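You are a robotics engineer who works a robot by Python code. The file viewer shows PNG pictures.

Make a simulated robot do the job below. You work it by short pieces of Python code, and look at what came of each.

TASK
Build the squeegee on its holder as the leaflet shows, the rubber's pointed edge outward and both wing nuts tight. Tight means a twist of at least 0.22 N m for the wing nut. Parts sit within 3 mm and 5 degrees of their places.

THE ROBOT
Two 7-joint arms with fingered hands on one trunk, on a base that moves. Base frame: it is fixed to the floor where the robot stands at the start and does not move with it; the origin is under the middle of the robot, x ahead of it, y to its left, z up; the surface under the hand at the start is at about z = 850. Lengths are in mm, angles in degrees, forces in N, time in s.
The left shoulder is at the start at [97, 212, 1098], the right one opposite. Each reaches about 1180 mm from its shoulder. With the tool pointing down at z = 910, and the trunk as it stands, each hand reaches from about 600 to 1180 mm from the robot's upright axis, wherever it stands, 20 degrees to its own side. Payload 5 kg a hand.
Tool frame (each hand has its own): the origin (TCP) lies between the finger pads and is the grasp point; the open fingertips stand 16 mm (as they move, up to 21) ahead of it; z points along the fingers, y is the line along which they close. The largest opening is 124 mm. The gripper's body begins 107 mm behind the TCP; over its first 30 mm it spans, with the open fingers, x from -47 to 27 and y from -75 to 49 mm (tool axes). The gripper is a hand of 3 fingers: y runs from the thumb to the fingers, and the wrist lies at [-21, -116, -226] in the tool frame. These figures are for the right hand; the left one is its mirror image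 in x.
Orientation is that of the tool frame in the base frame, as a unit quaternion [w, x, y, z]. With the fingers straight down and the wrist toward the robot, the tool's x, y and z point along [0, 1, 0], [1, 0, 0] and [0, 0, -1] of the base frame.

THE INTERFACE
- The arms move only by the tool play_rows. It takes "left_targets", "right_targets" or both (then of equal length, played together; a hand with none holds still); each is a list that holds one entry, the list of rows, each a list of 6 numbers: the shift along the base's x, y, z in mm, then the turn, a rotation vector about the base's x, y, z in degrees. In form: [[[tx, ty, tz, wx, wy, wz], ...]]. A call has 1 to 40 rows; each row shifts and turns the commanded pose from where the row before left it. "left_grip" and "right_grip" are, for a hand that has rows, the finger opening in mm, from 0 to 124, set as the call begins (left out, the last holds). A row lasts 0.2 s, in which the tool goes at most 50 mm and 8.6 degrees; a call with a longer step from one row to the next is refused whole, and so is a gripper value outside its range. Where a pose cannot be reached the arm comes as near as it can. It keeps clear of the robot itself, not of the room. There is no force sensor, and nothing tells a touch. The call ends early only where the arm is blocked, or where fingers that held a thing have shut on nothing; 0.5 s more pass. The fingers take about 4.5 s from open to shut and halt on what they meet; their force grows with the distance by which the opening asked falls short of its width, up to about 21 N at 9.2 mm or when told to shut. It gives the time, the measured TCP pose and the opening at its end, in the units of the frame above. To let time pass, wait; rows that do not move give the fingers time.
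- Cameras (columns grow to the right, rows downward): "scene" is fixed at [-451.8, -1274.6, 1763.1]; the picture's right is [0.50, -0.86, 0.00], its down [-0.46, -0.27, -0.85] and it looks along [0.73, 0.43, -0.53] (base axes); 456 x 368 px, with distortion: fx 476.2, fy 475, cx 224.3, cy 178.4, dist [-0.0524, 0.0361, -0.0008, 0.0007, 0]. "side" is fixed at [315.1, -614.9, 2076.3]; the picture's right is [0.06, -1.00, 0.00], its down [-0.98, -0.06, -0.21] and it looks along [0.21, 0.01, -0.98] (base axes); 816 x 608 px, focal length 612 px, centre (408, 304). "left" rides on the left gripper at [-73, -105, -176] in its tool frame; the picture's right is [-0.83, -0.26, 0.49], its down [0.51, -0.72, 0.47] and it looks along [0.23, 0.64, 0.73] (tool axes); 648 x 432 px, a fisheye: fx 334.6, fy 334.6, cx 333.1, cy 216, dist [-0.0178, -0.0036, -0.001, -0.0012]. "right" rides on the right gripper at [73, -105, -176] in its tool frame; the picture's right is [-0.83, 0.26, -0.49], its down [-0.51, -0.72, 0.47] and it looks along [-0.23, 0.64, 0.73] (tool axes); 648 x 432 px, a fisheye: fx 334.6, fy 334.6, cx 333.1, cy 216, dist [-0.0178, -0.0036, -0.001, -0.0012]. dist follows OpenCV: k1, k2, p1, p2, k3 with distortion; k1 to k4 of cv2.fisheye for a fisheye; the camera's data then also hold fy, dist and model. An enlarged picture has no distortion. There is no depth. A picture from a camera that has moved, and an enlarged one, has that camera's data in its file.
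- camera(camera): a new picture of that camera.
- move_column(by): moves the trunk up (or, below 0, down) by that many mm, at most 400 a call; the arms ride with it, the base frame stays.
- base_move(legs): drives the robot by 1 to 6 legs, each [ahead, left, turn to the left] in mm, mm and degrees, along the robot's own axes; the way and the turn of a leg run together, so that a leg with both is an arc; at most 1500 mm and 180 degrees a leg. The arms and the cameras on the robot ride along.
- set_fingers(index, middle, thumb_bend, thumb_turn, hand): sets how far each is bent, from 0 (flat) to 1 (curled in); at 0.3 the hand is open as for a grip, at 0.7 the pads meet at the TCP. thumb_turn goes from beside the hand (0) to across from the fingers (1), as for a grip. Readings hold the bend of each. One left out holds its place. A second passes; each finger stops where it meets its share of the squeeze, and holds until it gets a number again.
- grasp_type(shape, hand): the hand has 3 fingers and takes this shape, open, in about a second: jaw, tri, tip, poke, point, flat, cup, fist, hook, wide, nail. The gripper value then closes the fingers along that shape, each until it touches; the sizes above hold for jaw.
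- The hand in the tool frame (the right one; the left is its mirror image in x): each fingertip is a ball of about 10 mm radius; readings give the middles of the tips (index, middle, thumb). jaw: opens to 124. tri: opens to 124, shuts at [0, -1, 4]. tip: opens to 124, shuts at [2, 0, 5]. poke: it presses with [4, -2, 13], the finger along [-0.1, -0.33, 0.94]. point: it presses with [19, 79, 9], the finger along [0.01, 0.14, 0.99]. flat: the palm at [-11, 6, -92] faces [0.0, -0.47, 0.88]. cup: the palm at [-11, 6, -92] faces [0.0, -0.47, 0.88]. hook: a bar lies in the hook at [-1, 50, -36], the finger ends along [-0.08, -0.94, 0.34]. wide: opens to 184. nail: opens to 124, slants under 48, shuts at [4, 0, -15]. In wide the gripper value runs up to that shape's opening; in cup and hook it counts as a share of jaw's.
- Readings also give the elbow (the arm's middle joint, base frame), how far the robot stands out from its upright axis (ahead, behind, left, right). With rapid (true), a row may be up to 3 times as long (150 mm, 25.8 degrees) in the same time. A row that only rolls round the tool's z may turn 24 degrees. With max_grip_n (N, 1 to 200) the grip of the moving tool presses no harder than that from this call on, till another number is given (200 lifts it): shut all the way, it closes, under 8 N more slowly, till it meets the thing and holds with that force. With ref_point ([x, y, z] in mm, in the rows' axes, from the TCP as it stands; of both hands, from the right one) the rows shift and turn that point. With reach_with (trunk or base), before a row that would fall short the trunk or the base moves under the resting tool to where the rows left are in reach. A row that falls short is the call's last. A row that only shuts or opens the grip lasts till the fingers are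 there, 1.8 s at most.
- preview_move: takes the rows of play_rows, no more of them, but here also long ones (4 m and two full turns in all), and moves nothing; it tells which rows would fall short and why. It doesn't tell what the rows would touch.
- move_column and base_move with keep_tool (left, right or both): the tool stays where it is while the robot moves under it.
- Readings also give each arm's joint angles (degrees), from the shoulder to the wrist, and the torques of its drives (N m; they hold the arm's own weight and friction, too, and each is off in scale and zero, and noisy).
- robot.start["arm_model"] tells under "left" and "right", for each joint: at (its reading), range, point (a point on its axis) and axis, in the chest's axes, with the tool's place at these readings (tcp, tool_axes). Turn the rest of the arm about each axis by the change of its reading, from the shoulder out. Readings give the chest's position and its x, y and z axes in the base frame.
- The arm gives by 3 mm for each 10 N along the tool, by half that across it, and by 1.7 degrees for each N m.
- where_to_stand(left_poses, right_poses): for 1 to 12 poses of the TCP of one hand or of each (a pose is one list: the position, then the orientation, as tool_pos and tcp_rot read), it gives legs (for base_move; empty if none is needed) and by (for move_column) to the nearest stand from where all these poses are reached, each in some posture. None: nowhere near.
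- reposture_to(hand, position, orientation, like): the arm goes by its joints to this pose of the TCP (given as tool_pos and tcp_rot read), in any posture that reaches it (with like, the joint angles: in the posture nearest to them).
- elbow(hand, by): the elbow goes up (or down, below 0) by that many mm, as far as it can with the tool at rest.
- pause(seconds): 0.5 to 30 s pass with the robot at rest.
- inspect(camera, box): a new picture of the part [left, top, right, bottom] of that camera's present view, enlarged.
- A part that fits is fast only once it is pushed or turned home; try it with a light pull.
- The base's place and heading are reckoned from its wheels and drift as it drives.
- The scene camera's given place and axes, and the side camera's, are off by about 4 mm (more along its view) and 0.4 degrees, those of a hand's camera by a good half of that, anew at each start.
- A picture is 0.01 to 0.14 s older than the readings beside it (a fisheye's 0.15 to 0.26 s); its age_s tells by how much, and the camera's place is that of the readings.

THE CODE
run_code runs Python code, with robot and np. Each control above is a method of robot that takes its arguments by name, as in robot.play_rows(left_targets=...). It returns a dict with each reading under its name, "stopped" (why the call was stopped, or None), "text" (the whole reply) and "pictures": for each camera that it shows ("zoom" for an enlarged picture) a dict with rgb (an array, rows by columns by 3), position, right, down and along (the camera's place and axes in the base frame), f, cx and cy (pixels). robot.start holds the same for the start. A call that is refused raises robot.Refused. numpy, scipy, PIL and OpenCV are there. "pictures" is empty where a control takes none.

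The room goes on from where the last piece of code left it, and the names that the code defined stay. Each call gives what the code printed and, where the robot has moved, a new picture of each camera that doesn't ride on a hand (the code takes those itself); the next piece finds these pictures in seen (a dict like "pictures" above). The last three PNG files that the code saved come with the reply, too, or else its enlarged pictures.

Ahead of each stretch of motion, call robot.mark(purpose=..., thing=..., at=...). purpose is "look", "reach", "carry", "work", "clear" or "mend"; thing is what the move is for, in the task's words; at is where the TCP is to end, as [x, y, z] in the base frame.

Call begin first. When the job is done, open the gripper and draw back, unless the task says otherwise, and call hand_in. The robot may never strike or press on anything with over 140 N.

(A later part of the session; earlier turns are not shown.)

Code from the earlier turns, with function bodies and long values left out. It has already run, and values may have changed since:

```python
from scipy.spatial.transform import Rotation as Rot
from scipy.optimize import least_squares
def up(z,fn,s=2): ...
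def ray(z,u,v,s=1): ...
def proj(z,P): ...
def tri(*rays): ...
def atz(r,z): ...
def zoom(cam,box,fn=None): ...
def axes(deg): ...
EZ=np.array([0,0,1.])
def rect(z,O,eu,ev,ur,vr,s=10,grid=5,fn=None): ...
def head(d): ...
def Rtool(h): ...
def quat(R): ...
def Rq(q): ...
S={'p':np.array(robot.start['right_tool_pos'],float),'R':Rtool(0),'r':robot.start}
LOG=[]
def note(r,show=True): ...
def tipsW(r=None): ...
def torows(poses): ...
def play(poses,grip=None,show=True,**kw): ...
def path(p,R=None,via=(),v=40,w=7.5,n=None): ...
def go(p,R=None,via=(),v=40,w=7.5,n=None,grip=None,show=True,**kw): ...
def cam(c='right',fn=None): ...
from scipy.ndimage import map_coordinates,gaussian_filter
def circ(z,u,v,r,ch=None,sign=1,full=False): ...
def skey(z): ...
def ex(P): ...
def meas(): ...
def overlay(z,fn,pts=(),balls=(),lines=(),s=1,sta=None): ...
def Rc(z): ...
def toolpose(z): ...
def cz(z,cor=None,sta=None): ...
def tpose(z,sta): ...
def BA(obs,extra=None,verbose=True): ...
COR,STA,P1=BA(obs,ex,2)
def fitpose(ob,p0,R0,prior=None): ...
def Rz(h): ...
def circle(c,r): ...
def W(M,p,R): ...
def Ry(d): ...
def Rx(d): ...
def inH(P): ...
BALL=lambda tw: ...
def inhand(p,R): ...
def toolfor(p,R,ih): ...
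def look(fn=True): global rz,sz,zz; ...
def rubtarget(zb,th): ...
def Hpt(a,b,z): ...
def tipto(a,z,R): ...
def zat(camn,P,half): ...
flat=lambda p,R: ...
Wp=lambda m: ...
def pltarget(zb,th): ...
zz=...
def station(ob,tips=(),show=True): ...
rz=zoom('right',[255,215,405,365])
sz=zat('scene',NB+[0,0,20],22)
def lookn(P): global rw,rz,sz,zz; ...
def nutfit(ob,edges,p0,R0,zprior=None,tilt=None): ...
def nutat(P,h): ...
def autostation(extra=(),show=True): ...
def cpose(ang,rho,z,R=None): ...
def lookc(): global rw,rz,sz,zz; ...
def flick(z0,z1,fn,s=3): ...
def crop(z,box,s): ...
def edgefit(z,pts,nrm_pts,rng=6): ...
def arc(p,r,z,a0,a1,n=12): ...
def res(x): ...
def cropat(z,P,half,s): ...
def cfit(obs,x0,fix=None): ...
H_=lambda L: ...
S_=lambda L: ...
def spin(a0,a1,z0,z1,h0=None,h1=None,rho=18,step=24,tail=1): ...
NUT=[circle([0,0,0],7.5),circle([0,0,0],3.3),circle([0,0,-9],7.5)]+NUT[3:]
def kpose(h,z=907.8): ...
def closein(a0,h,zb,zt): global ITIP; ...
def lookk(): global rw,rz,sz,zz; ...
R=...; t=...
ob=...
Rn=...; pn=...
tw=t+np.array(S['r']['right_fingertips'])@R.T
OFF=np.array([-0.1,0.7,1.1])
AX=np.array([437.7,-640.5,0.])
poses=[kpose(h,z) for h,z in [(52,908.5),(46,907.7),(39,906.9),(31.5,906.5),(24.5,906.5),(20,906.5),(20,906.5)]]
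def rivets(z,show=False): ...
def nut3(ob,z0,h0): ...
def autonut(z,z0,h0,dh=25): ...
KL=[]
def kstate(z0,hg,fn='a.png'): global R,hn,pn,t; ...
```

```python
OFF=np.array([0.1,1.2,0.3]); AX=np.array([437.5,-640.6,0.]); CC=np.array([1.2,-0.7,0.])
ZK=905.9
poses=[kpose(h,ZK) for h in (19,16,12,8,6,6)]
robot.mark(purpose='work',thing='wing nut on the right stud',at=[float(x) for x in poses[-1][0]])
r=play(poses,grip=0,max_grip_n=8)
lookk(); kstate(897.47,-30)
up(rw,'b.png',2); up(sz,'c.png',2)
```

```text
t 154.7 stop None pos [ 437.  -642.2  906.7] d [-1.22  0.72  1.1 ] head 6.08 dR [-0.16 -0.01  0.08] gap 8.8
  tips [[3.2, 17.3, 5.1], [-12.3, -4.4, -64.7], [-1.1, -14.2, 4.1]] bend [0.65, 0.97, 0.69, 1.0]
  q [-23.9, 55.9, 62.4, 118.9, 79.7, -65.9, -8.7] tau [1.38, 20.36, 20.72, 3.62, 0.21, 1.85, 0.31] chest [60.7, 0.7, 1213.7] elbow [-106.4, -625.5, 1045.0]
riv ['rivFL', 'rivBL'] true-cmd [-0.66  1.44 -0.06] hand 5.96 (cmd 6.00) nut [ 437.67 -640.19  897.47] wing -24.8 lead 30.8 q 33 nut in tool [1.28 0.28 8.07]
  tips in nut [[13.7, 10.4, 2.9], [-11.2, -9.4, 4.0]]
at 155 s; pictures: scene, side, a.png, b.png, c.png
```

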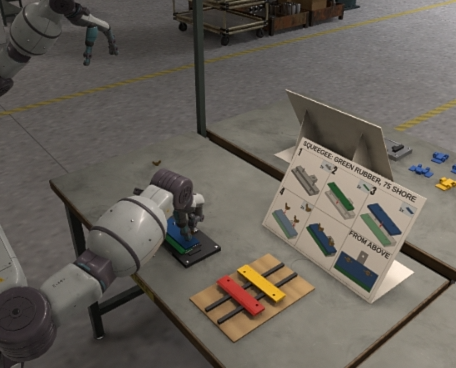

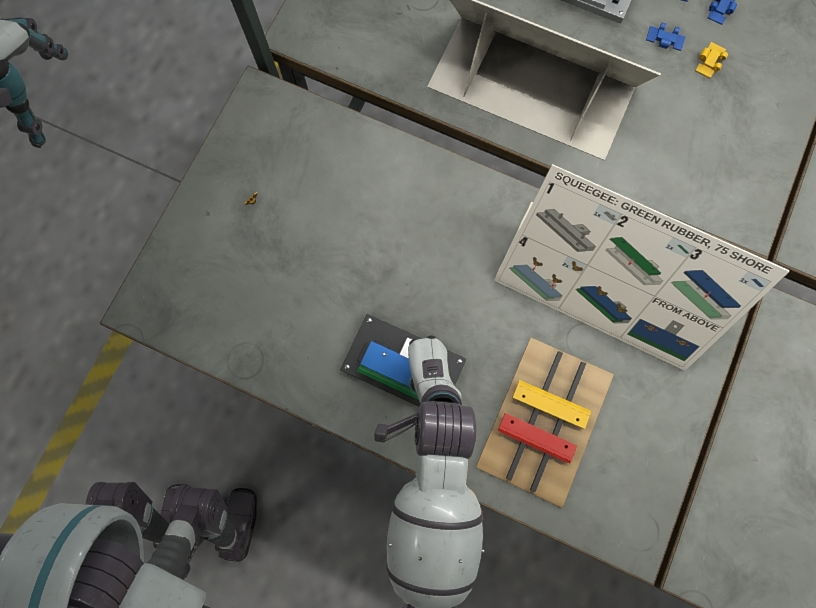

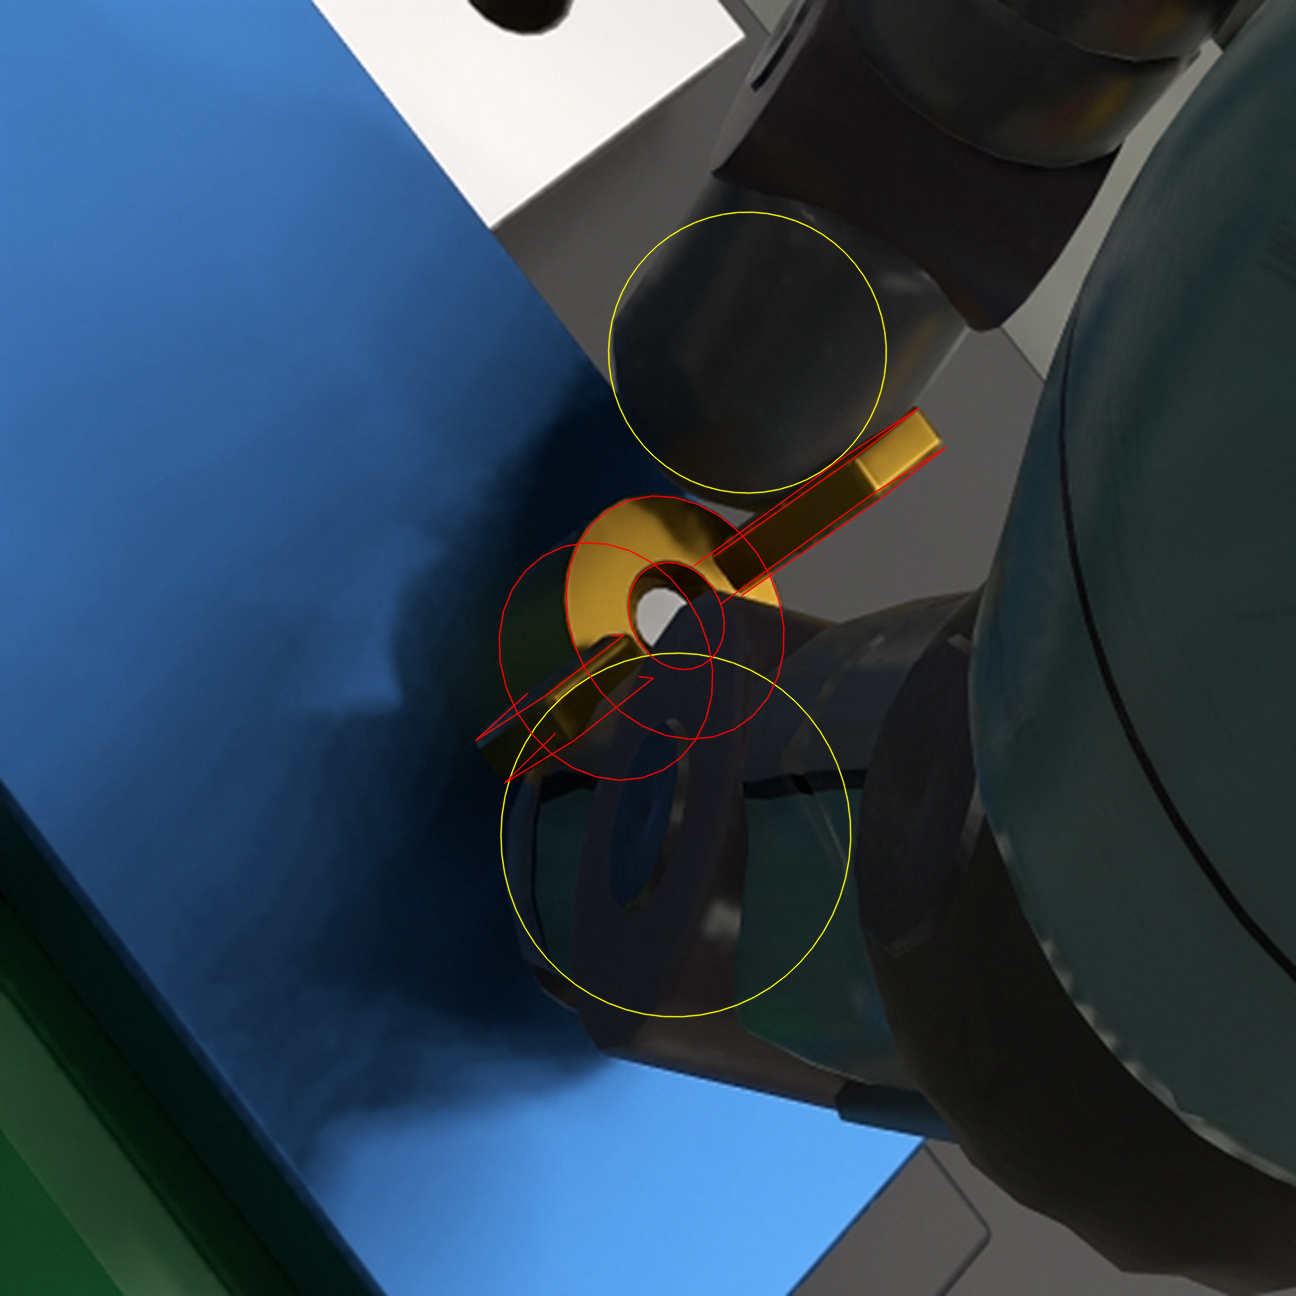

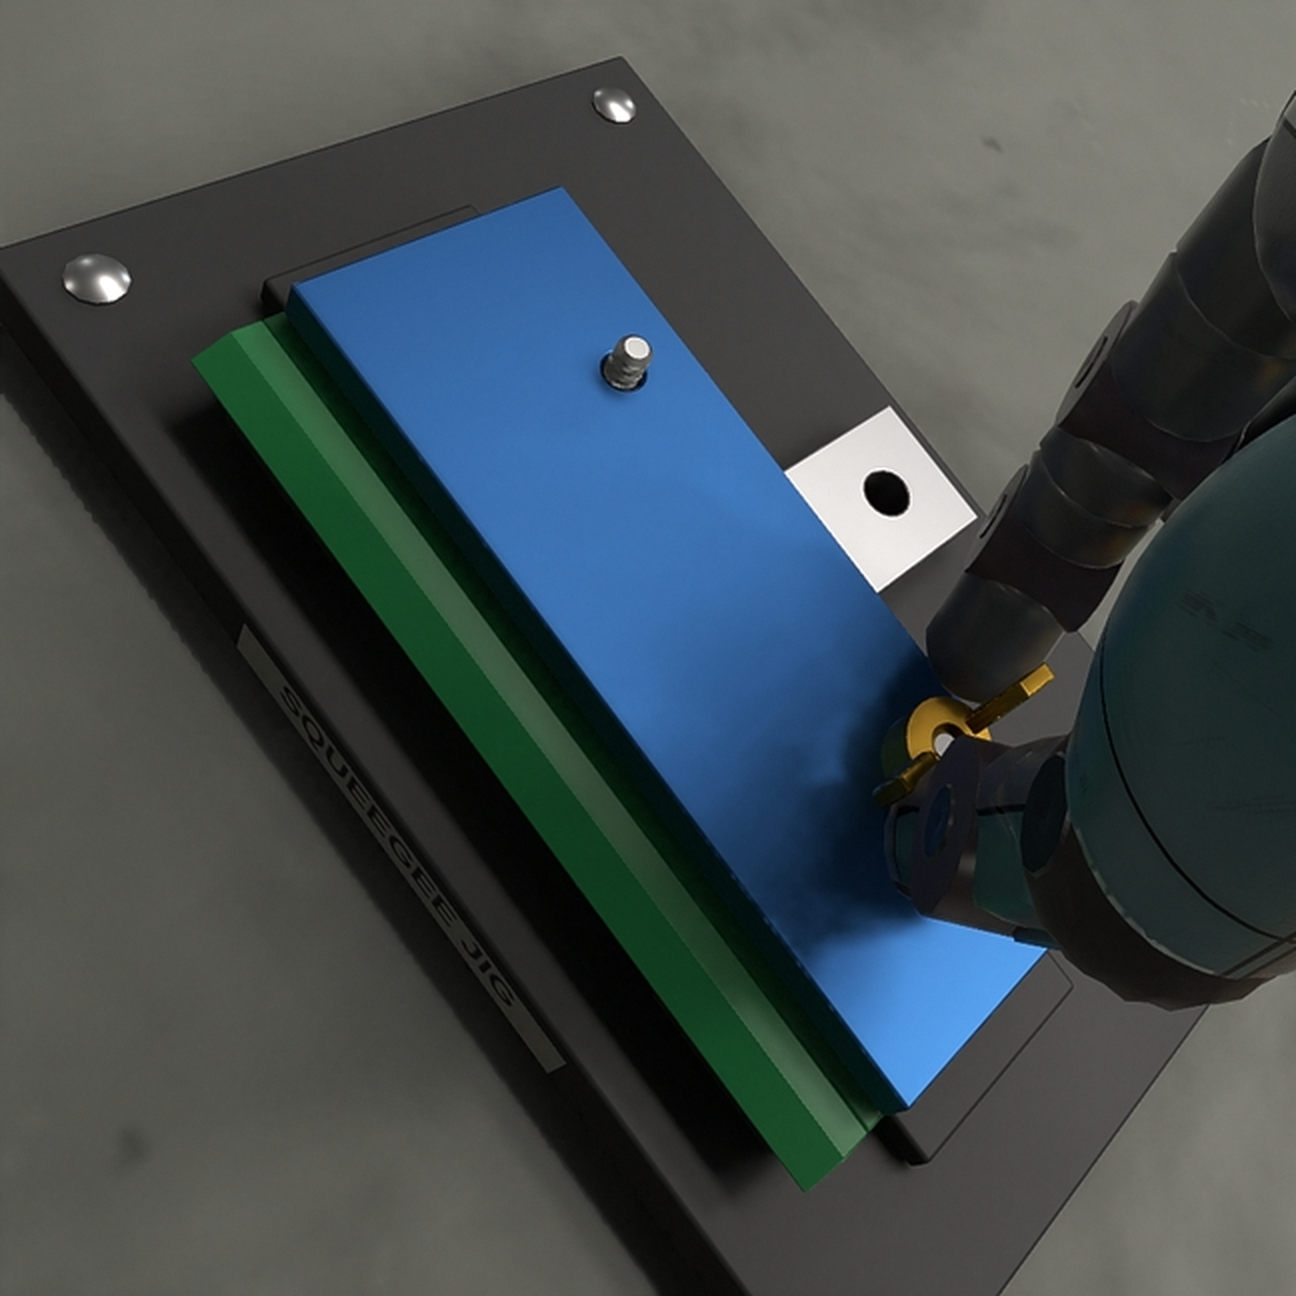

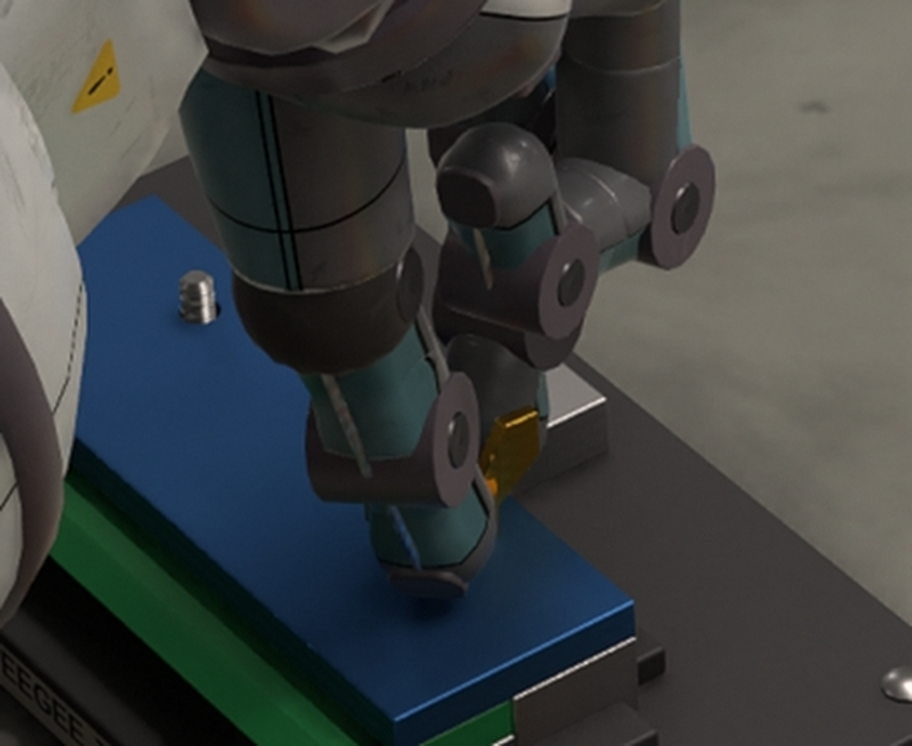

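```python
def twist(h1,w=7):
    h0=head(S['R'][:,1]); n=max(1,int(np.ceil(abs(h1-h0)/w)))
    poses=[kpose(h0+(h1-h0)*(i+1)/n,ZK) for i in range(n)]; poses.append(poses[-1])
    return poses
OFF=np.array([-0.4,1.3,0.1]); CC=np.array([1.2,0.,0.])
poses=twist(-14)
robot.mark(purpose='work',thing='wing nut on the right stud',at=[float(x) for x in poses[-1][0]])
r=play(poses)
lookk(); kstate(897.42,-42)
up(sz,'c.png',2)
```

```text
t 155.7 stop None pos [ 436.5 -641.6  905.6] d [-1.11  1.46 -0.2 ] head -13.97 dR [0.25 0.05 0.03] gap 9.6
  tips [[3.2, 17.3, 5.1], [-12.4, -3.9, -65.9], [-4.3, -13.8, 3.6]] bend [0.65, 0.98, 0.69, 1.0]
  q [-24.3, 54.8, 61.6, 124.4, 64.3, -67.3, 17.5] tau [0.8, 18.96, 19.77, 3.43, -0.88, 1.72, 0.12] chest [60.7, 1.2, 1213.9] elbow [-114.2, -620.7, 1045.2]
riv [] true-cmd [-0.4  1.3  0.1] hand -14.00 (cmd -14.00) nut [ 437.69 -640.99  897.42] wing -38.9 lead 24.9 q 27 nut in tool [0.87 0.28 8.48]
  tips in nut [[14.5, 9.3, 3.4], [-10.6, -10.6, 4.9]]
at 156 s; pictures: scene, side, a.png, c.png
```

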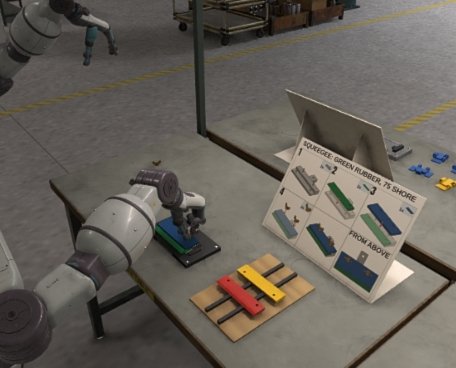

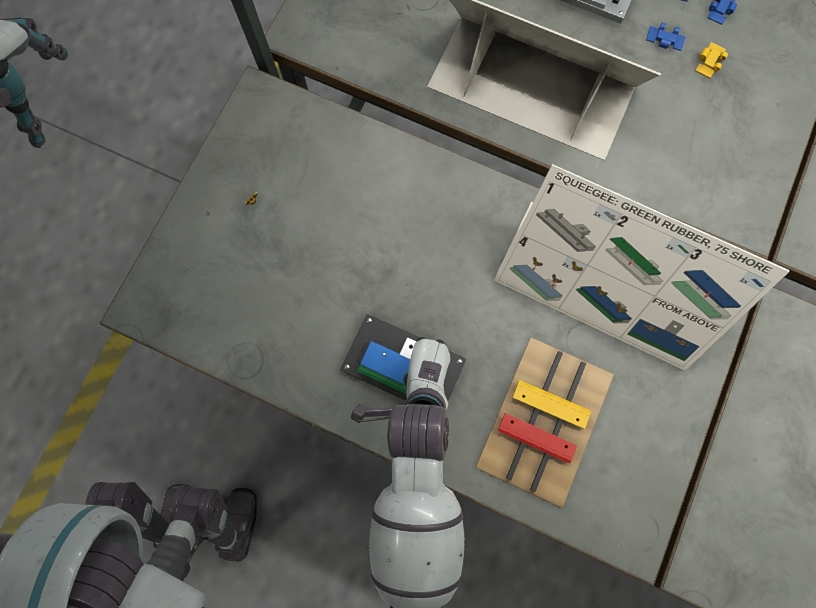

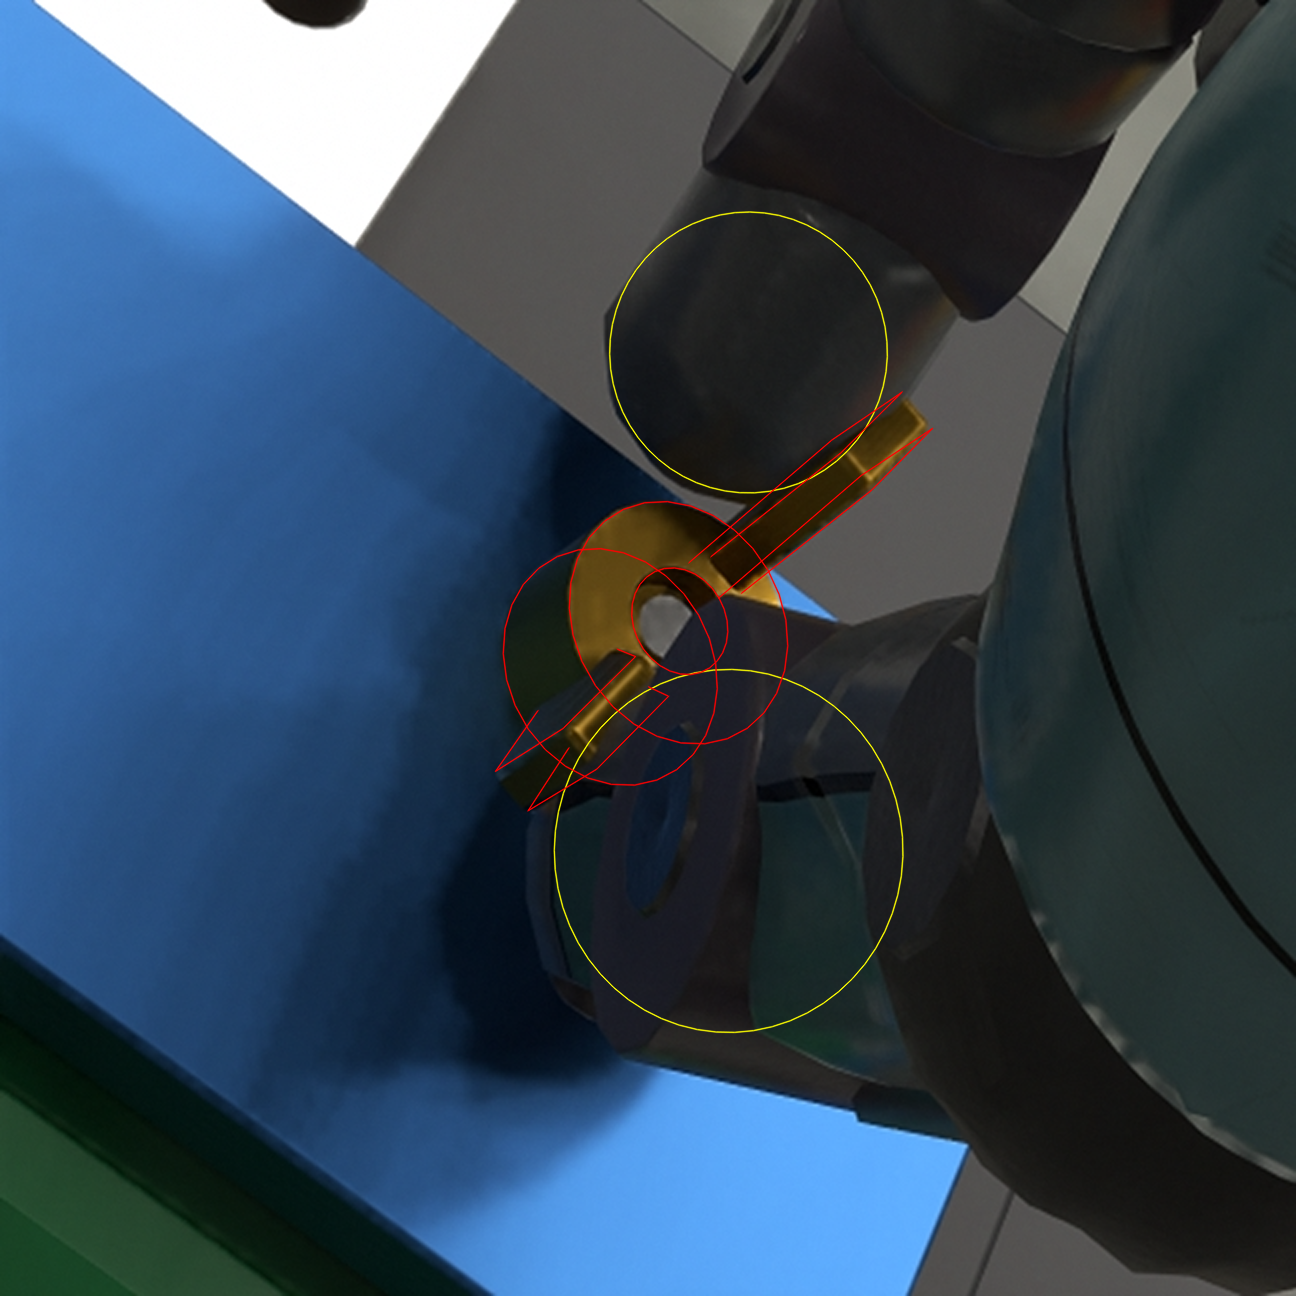

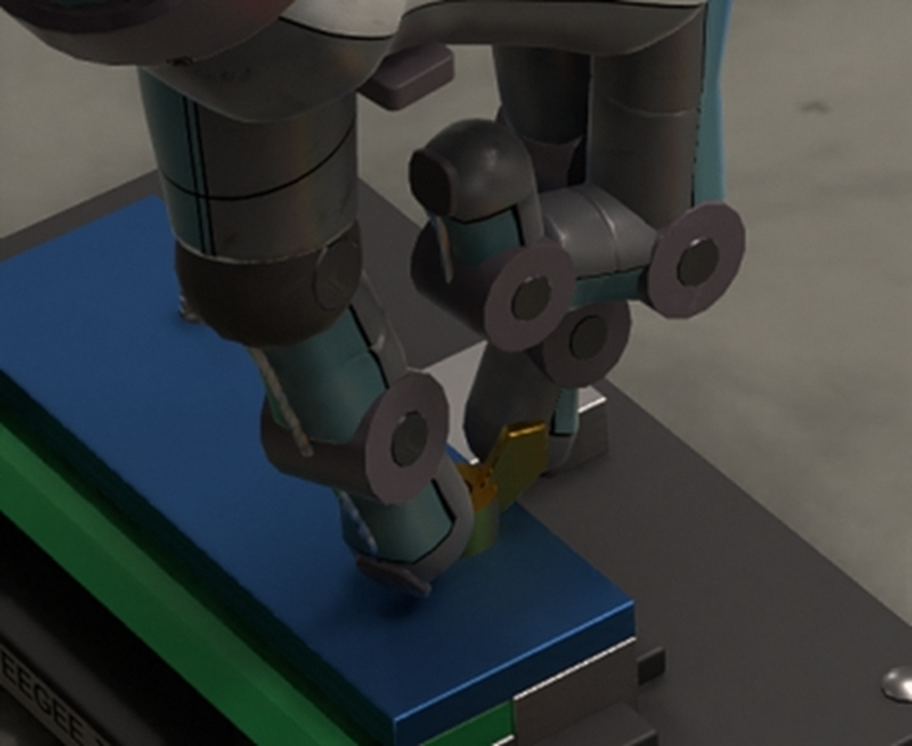

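```python
am=robot.start['arm_model']['right']; print(am.keys() if isinstance(am,dict) else type(am))
print(am)
print([ (r['time'],r['right_joint torques'][6]) for p,R_,r in LOG])
```

```text
dict_keys(['at', 'range', 'point', 'axis', 'slides', 'tcp', 'tool_axes'])
{'at': [13.65, 76.15, 72.95, 125.43, 91.88, -104.94, 22.93], 'range': [[-66.0, 170.0], [-23.0, 147.0], [-147.0, 147.0], [2.0, 144.0], [-164.0, 164.0], [-115.0, 115.0], [-172.0, 172.0]], 'point': [[20.0, -128.0, 0.0], [20.0, -211.7, 0.0], [28.1, -351.1, -33.4], [49.4, -684.5, -76.4], [55.3, -664.4, 67.9], [61.6, -551.4, 346.0], [114.1, -551.4, 329.6]], 'axis': [[0.0, -1.0, 0.0], [-0.9717, 0.0, -0.2361], [0.0565, -0.9709, -0.2326], [-0.9962, -0.0702, 0.0509], [0.0208, 0.3765, 0.9262], [0.1167, -0.921, 0.3717], [0.954, -0.0001, -0.2997]], 'slides': [False, False, False, False, False, False, False], 'tcp': [286.9, -530.1, 229.9], 'tool_axes': [[0.0, 1.0, -0.0001], [0.8135, 0.0, 0.5816], [0.5816, -0.0001, -0.8135]]}
[(0.9, 0.18), (4.4, 0.28), (6.1, 0.21), (7.4, 0.44), (10.9, 0.13), (16.2, 0.25), (17.1, 0.23), (20.3, 0.25), (22.4, 0.29), (24.9, 0.34), (26.2, 0.31), (27.5, 0.1), (30.0, 0.38), (30.9, 0.29), (33.4, 0.15), (35.2, 0.25), (37.9, 0.43), (39.1, 0.17), (40.2, 0.28), (41.4, 0.13), (42.3, 0.16), (44.5, 0.25), (45.9, 0.16), (46.7, 0.37), (47.5, 0.22), (48.6, 0.24), (49.7, 0.26), (51.0, 0.28), (51.9, 0.39), (55.9, 0.3), (56.8, 0.34), (58.7, 0.23), (59.6, 0.24), (60.8, 0.3), (62.0, 0.24), (65.1, 0.26), (65.7, 0.32), (66.8, 0.25), (69.6, 0.21), (70.9, 0.22), (72.0, 0.34), (73.4, 0.33), (75.2, 0.28), (76.9, 0.23), (80.0, 0.16), (80.9, 0.37), (84.9, 0.32), (85.9, 0.2), (87.4, 0.29), (89.0, 0.13), (90.0, 0.14), (91.2, 0.25), (94.2, 0.26), (94.9, 0.24), (97.6, 0.16), (98.5, 0.09), (101.2, 0.29), (103.1, 0.3), (105.8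, 0.18), (107.5, 0.17), (110.1, 0.25), (110.8, 0.29), (111.7, 0.28), (116.1, 0.39), (117.2, 0.28), (118.8, 0.23), (122.9, 0.4), (124.2, 0.34), (124.7, 0.2), (128.0, 0.27), (132.4, 0.35), (135.0, 0.35), (138.3, 0.29), (142.4, 0.24), (149.2, 0.28), (151.3, 0.36), (153.0, 0.32), (154.7, 0.31), (155.7, 0.12)]
at 156 s; pictures: none, as the robot has not moved
```

```python
def fkj(q,r=None):
    r=r or S['r']; P=np.array(am['point'],float);A=np.array(am['axis'],float);T=np.array(am['tcp'],float);TA=np.array(am['tool_axes'],float).T
    for i in range(7):
        Q=Rot.from_rotvec(A[i]*np.radians(q[i]-am['at'][i])).as_matrix()
        P[i+1:]=P[i]+(P[i+1:]-P[i])@Q.T;A[i+1:]=A[i+1:]@Q.T;T=P[i]+Q@(T-P[i]);TA=Q@TA
    C=np.array(r['chest axes']).T;c=np.array(r['chest position'])
    return c+P@C.T,A@C.T,c+C@T,C@TA
P_,A_,T_,TA_=fkj(S['r']['right_joint angles']); print(T_); print(A_); print('axis7 in tool',TA_.T@A_[6], TA_.T@(P_[6]-T_))
print('J (m)',np.cross(A_,(T_-P_)/1000).round(3).tolist())
flick(KL[-2]['rz'],KL[-1]['rz'],'a.png',2); up(rw,'b.png',2)
```

```text
[ 436.87 -640.92  906.49]
[[ 0.   -1.    0.  ]
 [-0.59  0.    0.81]
 [-0.47 -0.82 -0.34]
 [-0.2  -0.27  0.94]
 [ 0.97  0.04  0.22]
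 [ 0.   -0.98  0.18]
 [ 0.58 -0.14 -0.8 ]]
axis7 in tool [-0.   0.6  0.8] [ -21.31  -82.59 -181.61]
J (m) [[0.298, 0.0, 0.359], [0.349, 0.116, 0.252], [0.098, -0.26, 0.494], [0.057, 0.491, 0.155], [-0.009, 0.246, -0.011], [0.223, 0.022, 0.115], [0.027, 0.038, 0.013]]
at 156 s; pictures: a.png, b.png
```

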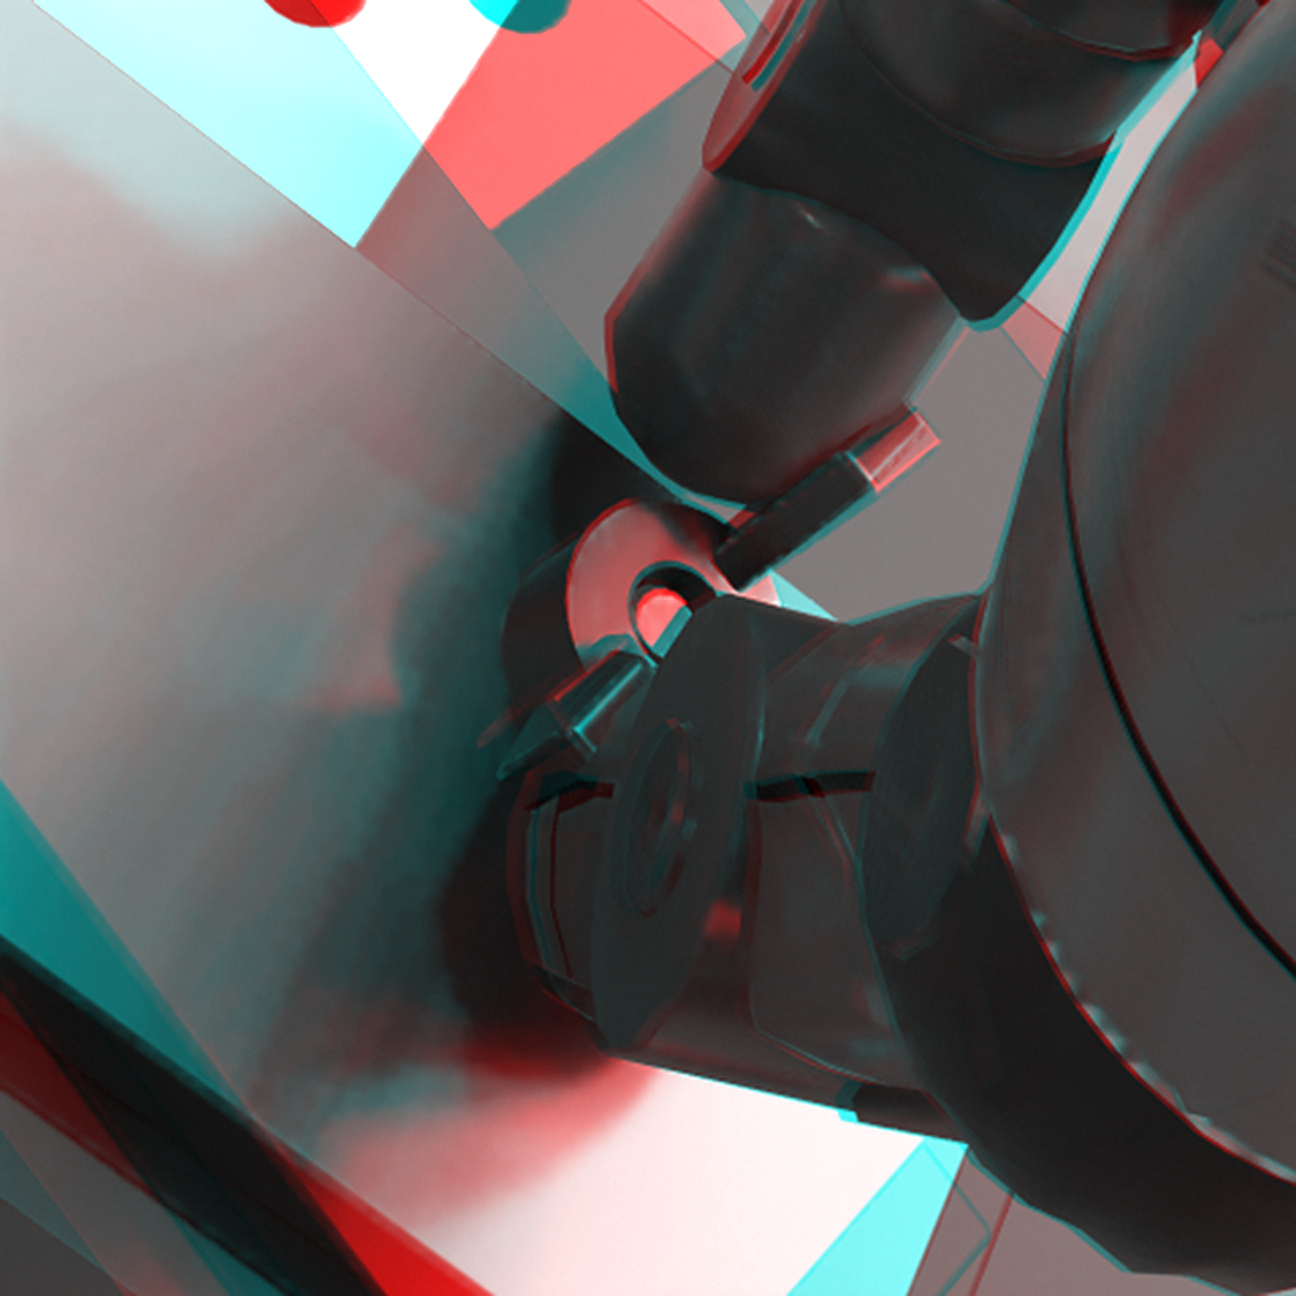

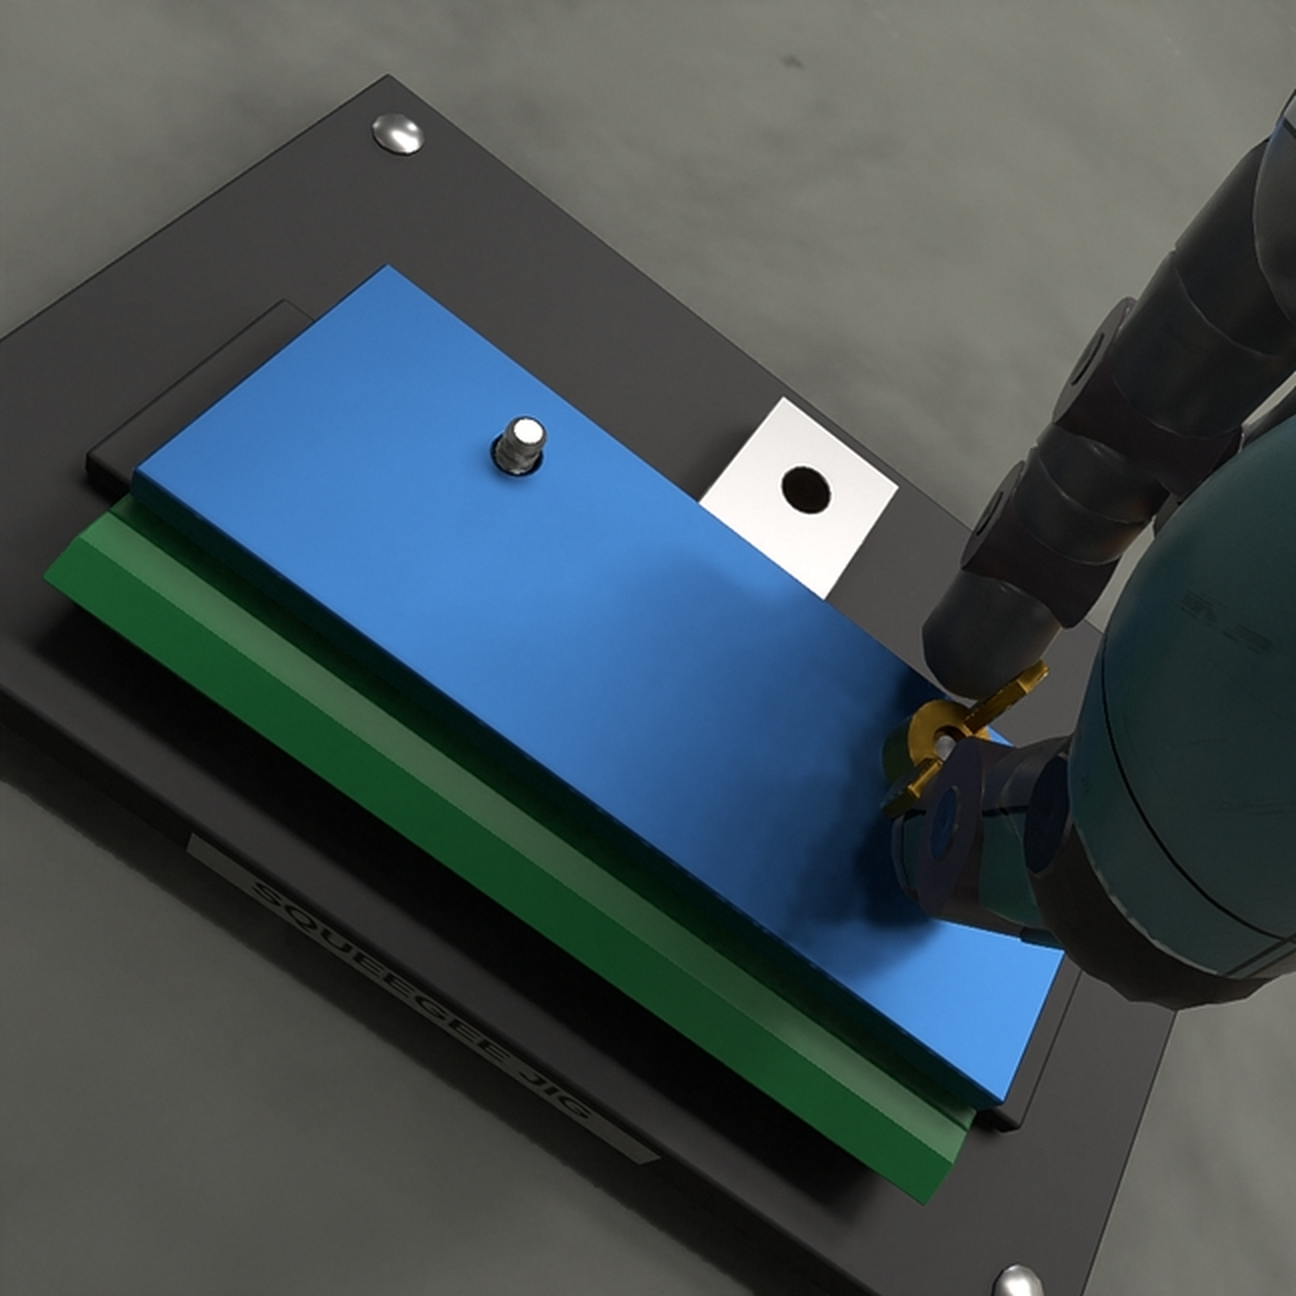

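```python
poses=twist(-34)
robot.mark(purpose='work',thing='wing nut on the right stud',at=[float(x) for x in poses[-1][0]])
r=play(poses)
lookk(); kstate(897.38,-52)
flick(KL[-2]['rz'],KL[-1]['rz'],'b.png',2); up(sz,'c.png',2)
```

```text
t 156.7 stop None pos [ 436.7 -641.5  905.7] d [-0.53  1.39 -0.1 ] head -33.95 dR [-0.05 -0.15  0.05] gap 9.2
  tips [[4.0, 17.1, 5.7], [-11.8, -4.0, -66.1], [-5.7, -13.8, 3.7]] bend [0.65, 0.98, 0.69, 1.0]
  q [-22.0, 55.4, 58.3, 128.9, 49.6, -75.6, 42.4] tau [1.76, 20.68, 20.0, 3.4, -1.54, 1.3, 0.42] chest [60.8, 1.0, 1213.9] elbow [-106.1, -621.0, 1036.2]
riv ['rivBL', 'rivFR'] true-cmd [0.8  2.84 0.07] hand -33.71 (cmd -34.00) nut [ 437.69 -640.18  897.38] wing -52.9 lead 19.2 q 25 nut in tool [-0.28 -0.24  8.49]
  tips in nut [[15.0, 9.7, 2.8], [-11.0, -9.6, 4.8]]
at 157 s; pictures: scene, side, a.png, b.png, c.png
```

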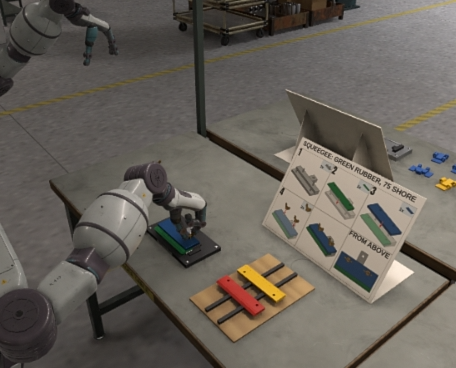

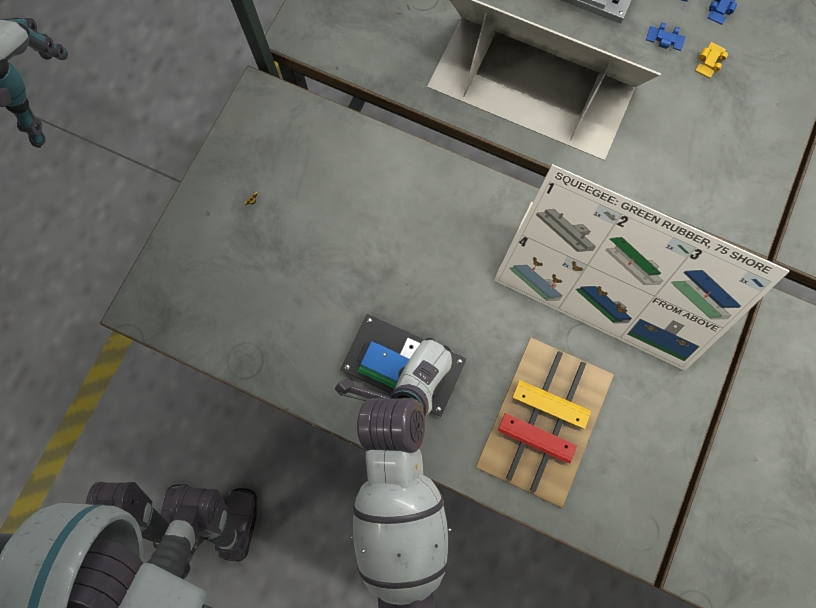

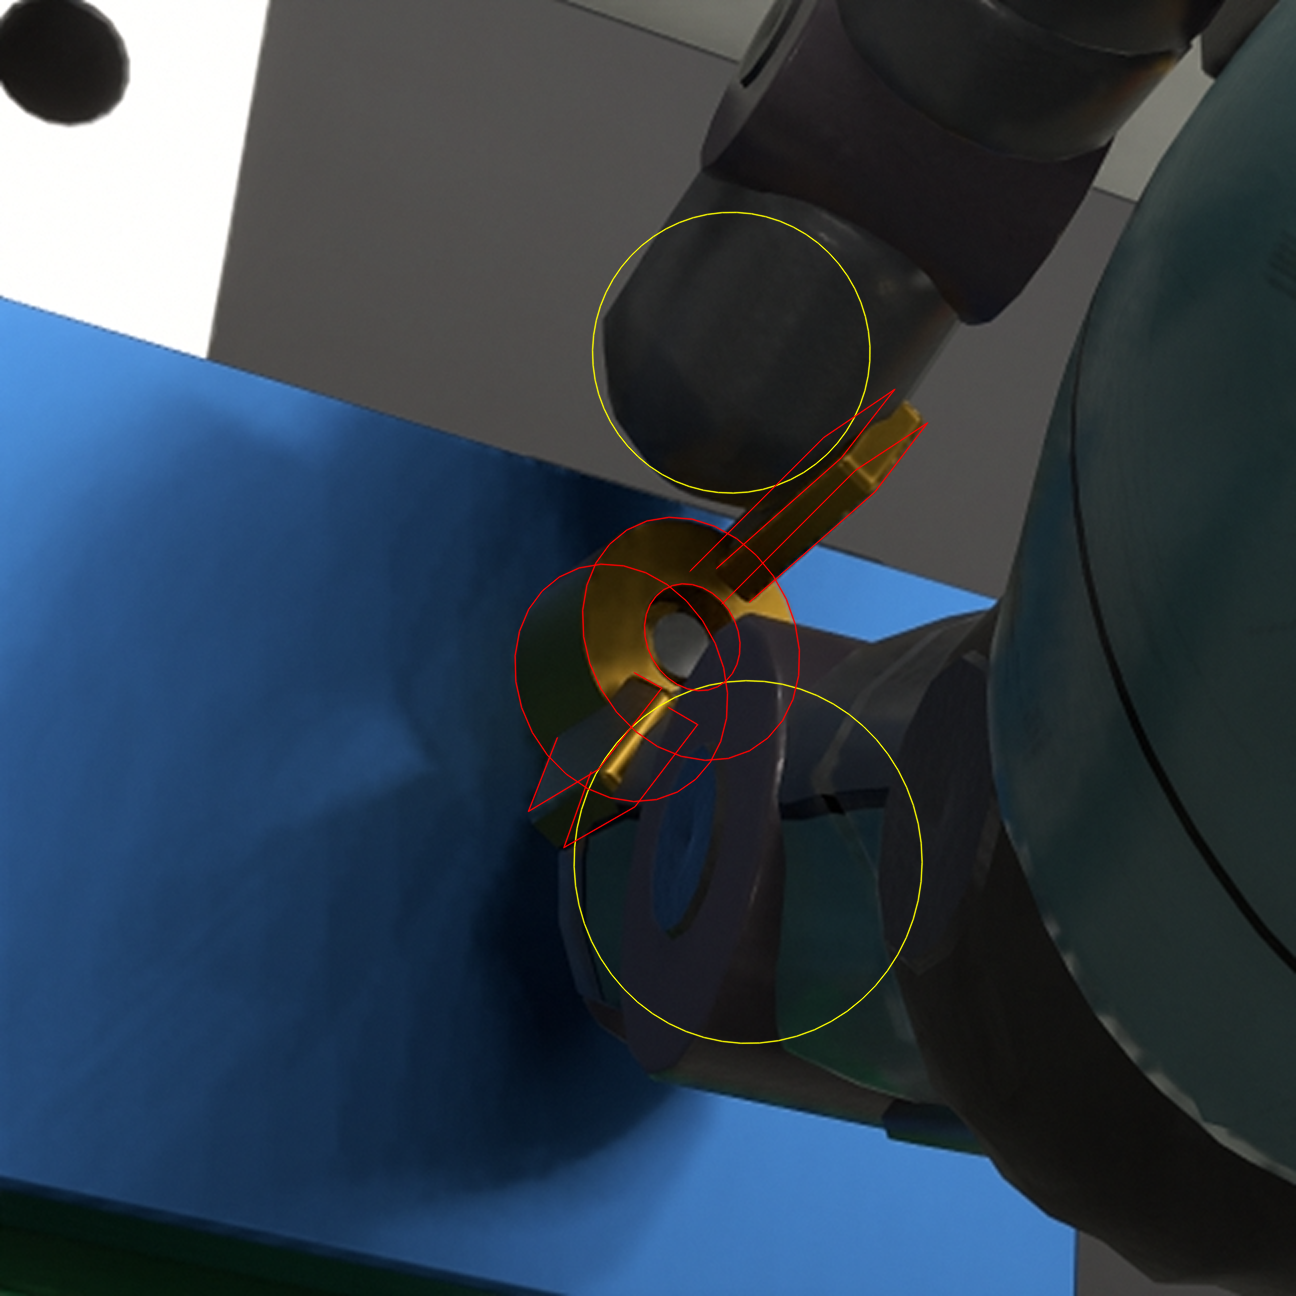

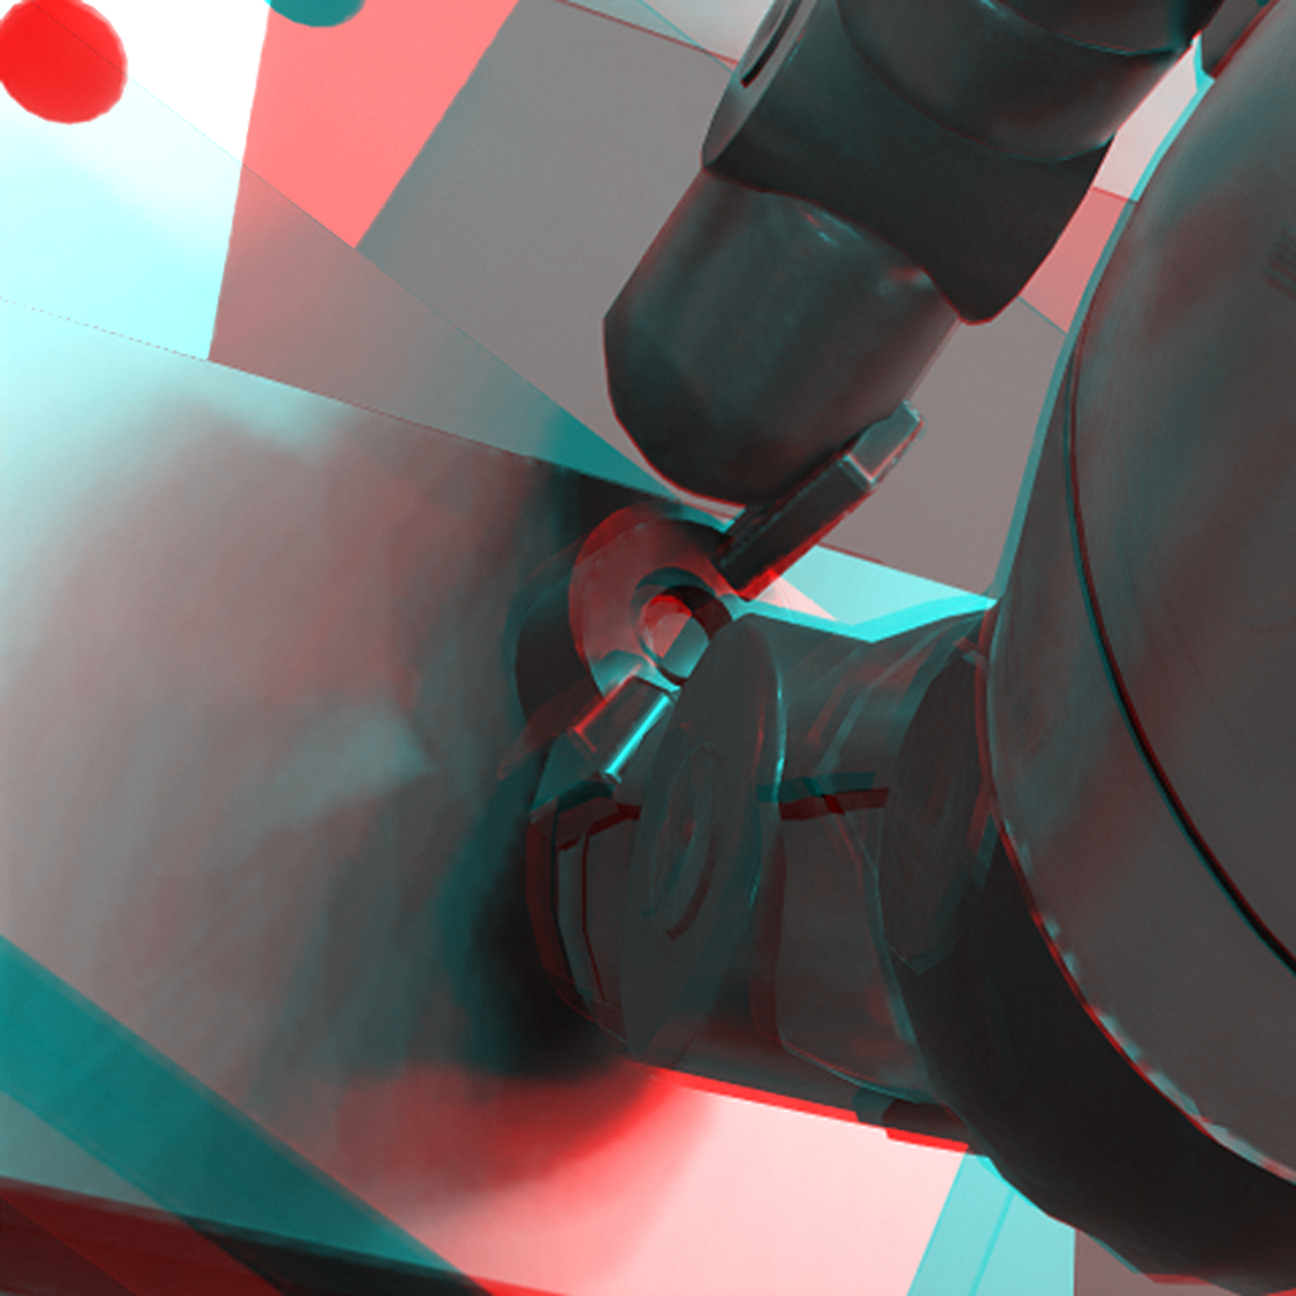

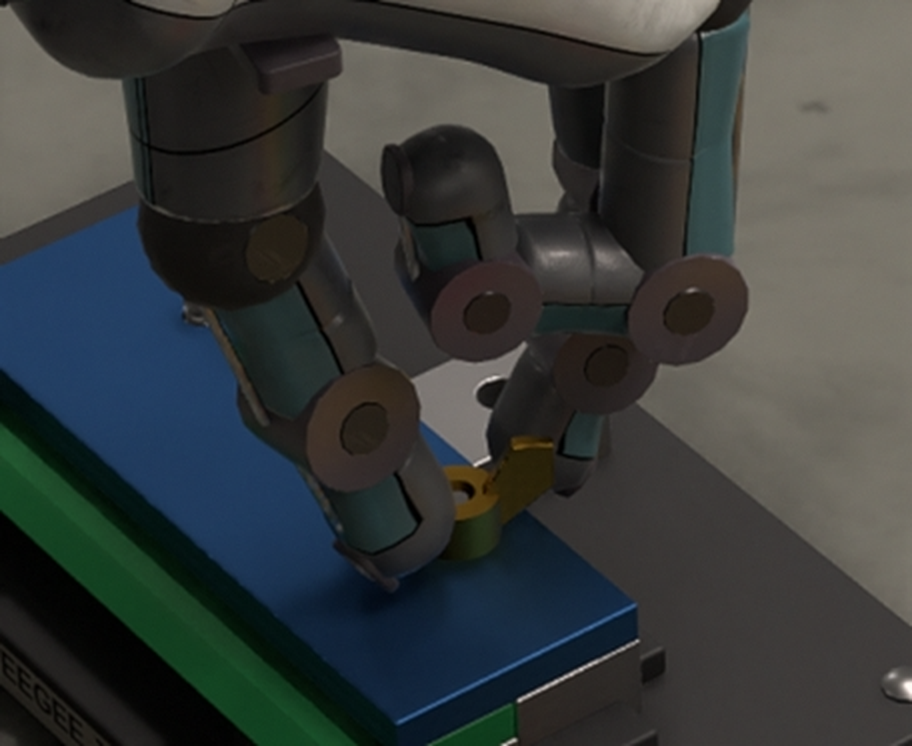

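```python
def linkframes(q,r):
    P=np.array(am['point'],float);A=np.array(am['axis'],float);Rs=[];Q0=np.eye(3)
    for i in range(7):
        Q=Rot.from_rotvec(A[i]*np.radians(q[i]-am['at'][i])).as_matrix()
        P[i+1:]=P[i]+(P[i+1:]-P[i])@Q.T;A[i+1:]=A[i+1:]@Q.T;Q0=Q@Q0;Rs.append(Q0)
    C=np.array(r['chest axes']).T
    return A@C.T,[C@x for x in Rs]
def greg(r,j):
    A,Rs=linkframes(r['right_joint angles'],r); row=[1.]
    for k in range(j,7): row+=list(np.cross(EZ,A[j])@Rs[k])
    return row
LL=[r for p,R_,r in LOG]; TT=np.array([r['time'] for r in LL]); QQ=np.array([r['right_joint angles'] for r in LL]); TAU=np.array([r['right_joint torques'] for r in LL])
dq=np.vstack([np.zeros(7),np.diff(QQ,axis=0)]); RES=np.zeros_like(TAU)
for j in range(7):
    X=np.array([greg(r,j)+[np.tanh(dq[i,j]/1.0)] for i,r in enumerate(LL)]); y=TAU[:,j]; w=(TT<154).astype(float)
    for it in range(8):
        b=np.linalg.solve((X*w[:,None]).T@X+1e-4*np.eye(X.shape[1]),(X*w[:,None]).T@y); e=y-X@b; sg=1.48*np.median(np.abs(e[TT<154])); w=(TT<154)/(1+(e/(2.5*sg))**4)
    RES[:,j]=e; print(j+1,'sd %.3f fric %.3f'%(sg,b[-1]))
for i in range(len(LL)-12,len(LL)): print(TT[i],RES[i].round(2))
```

```text
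1 sd 0.929 fric 0.228
2 sd 0.639 fric -0.419
3 sd 0.954 fric 0.023
4 sd 0.634 fric -0.048
5 sd 0.148 fric 0.045
6 sd 0.150 fric -0.055
7 sd 0.068 fric 0.006
124.7 [-0.56 -0.52 -0.1  -0.86 -0.13 -0.43 -0.06]
128.0 [-0.31 -0.16  0.5   0.34  0.09  0.35  0.  ]
132.4 [-0.09 -0.16  0.26 -0.41  0.01 -0.21  0.09]
135.0 [-1.75 -0.22 -0.9  -1.68 -0.26 -0.74  0.09]
138.3 [-0.05 -0.65  0.58  0.4  -0.1   0.45  0.02]
142.4 [ 1.26  0.37  0.4  -0.27 -0.43  0.56 -0.02]
149.2 [-0.18  0.23  0.77  0.    0.01  0.29  0.02]
151.3 [ 0.1   0.22 -1.95  0.94 -0.15 -0.18  0.09]
153.0 [ 1.71 -0.23  1.12  1.19  0.4  -0.04  0.05]
154.7 [ 1.47 -0.42  1.63  0.    0.05  0.6   0.04]
155.7 [ 1.08 -0.93  1.16 -0.22 -0.59  0.36 -0.15]
156.7 [ 0.91  0.97  1.99 -0.33 -0.8   0.18  0.15]
at 157 s; pictures: none, as the robot has not moved
```

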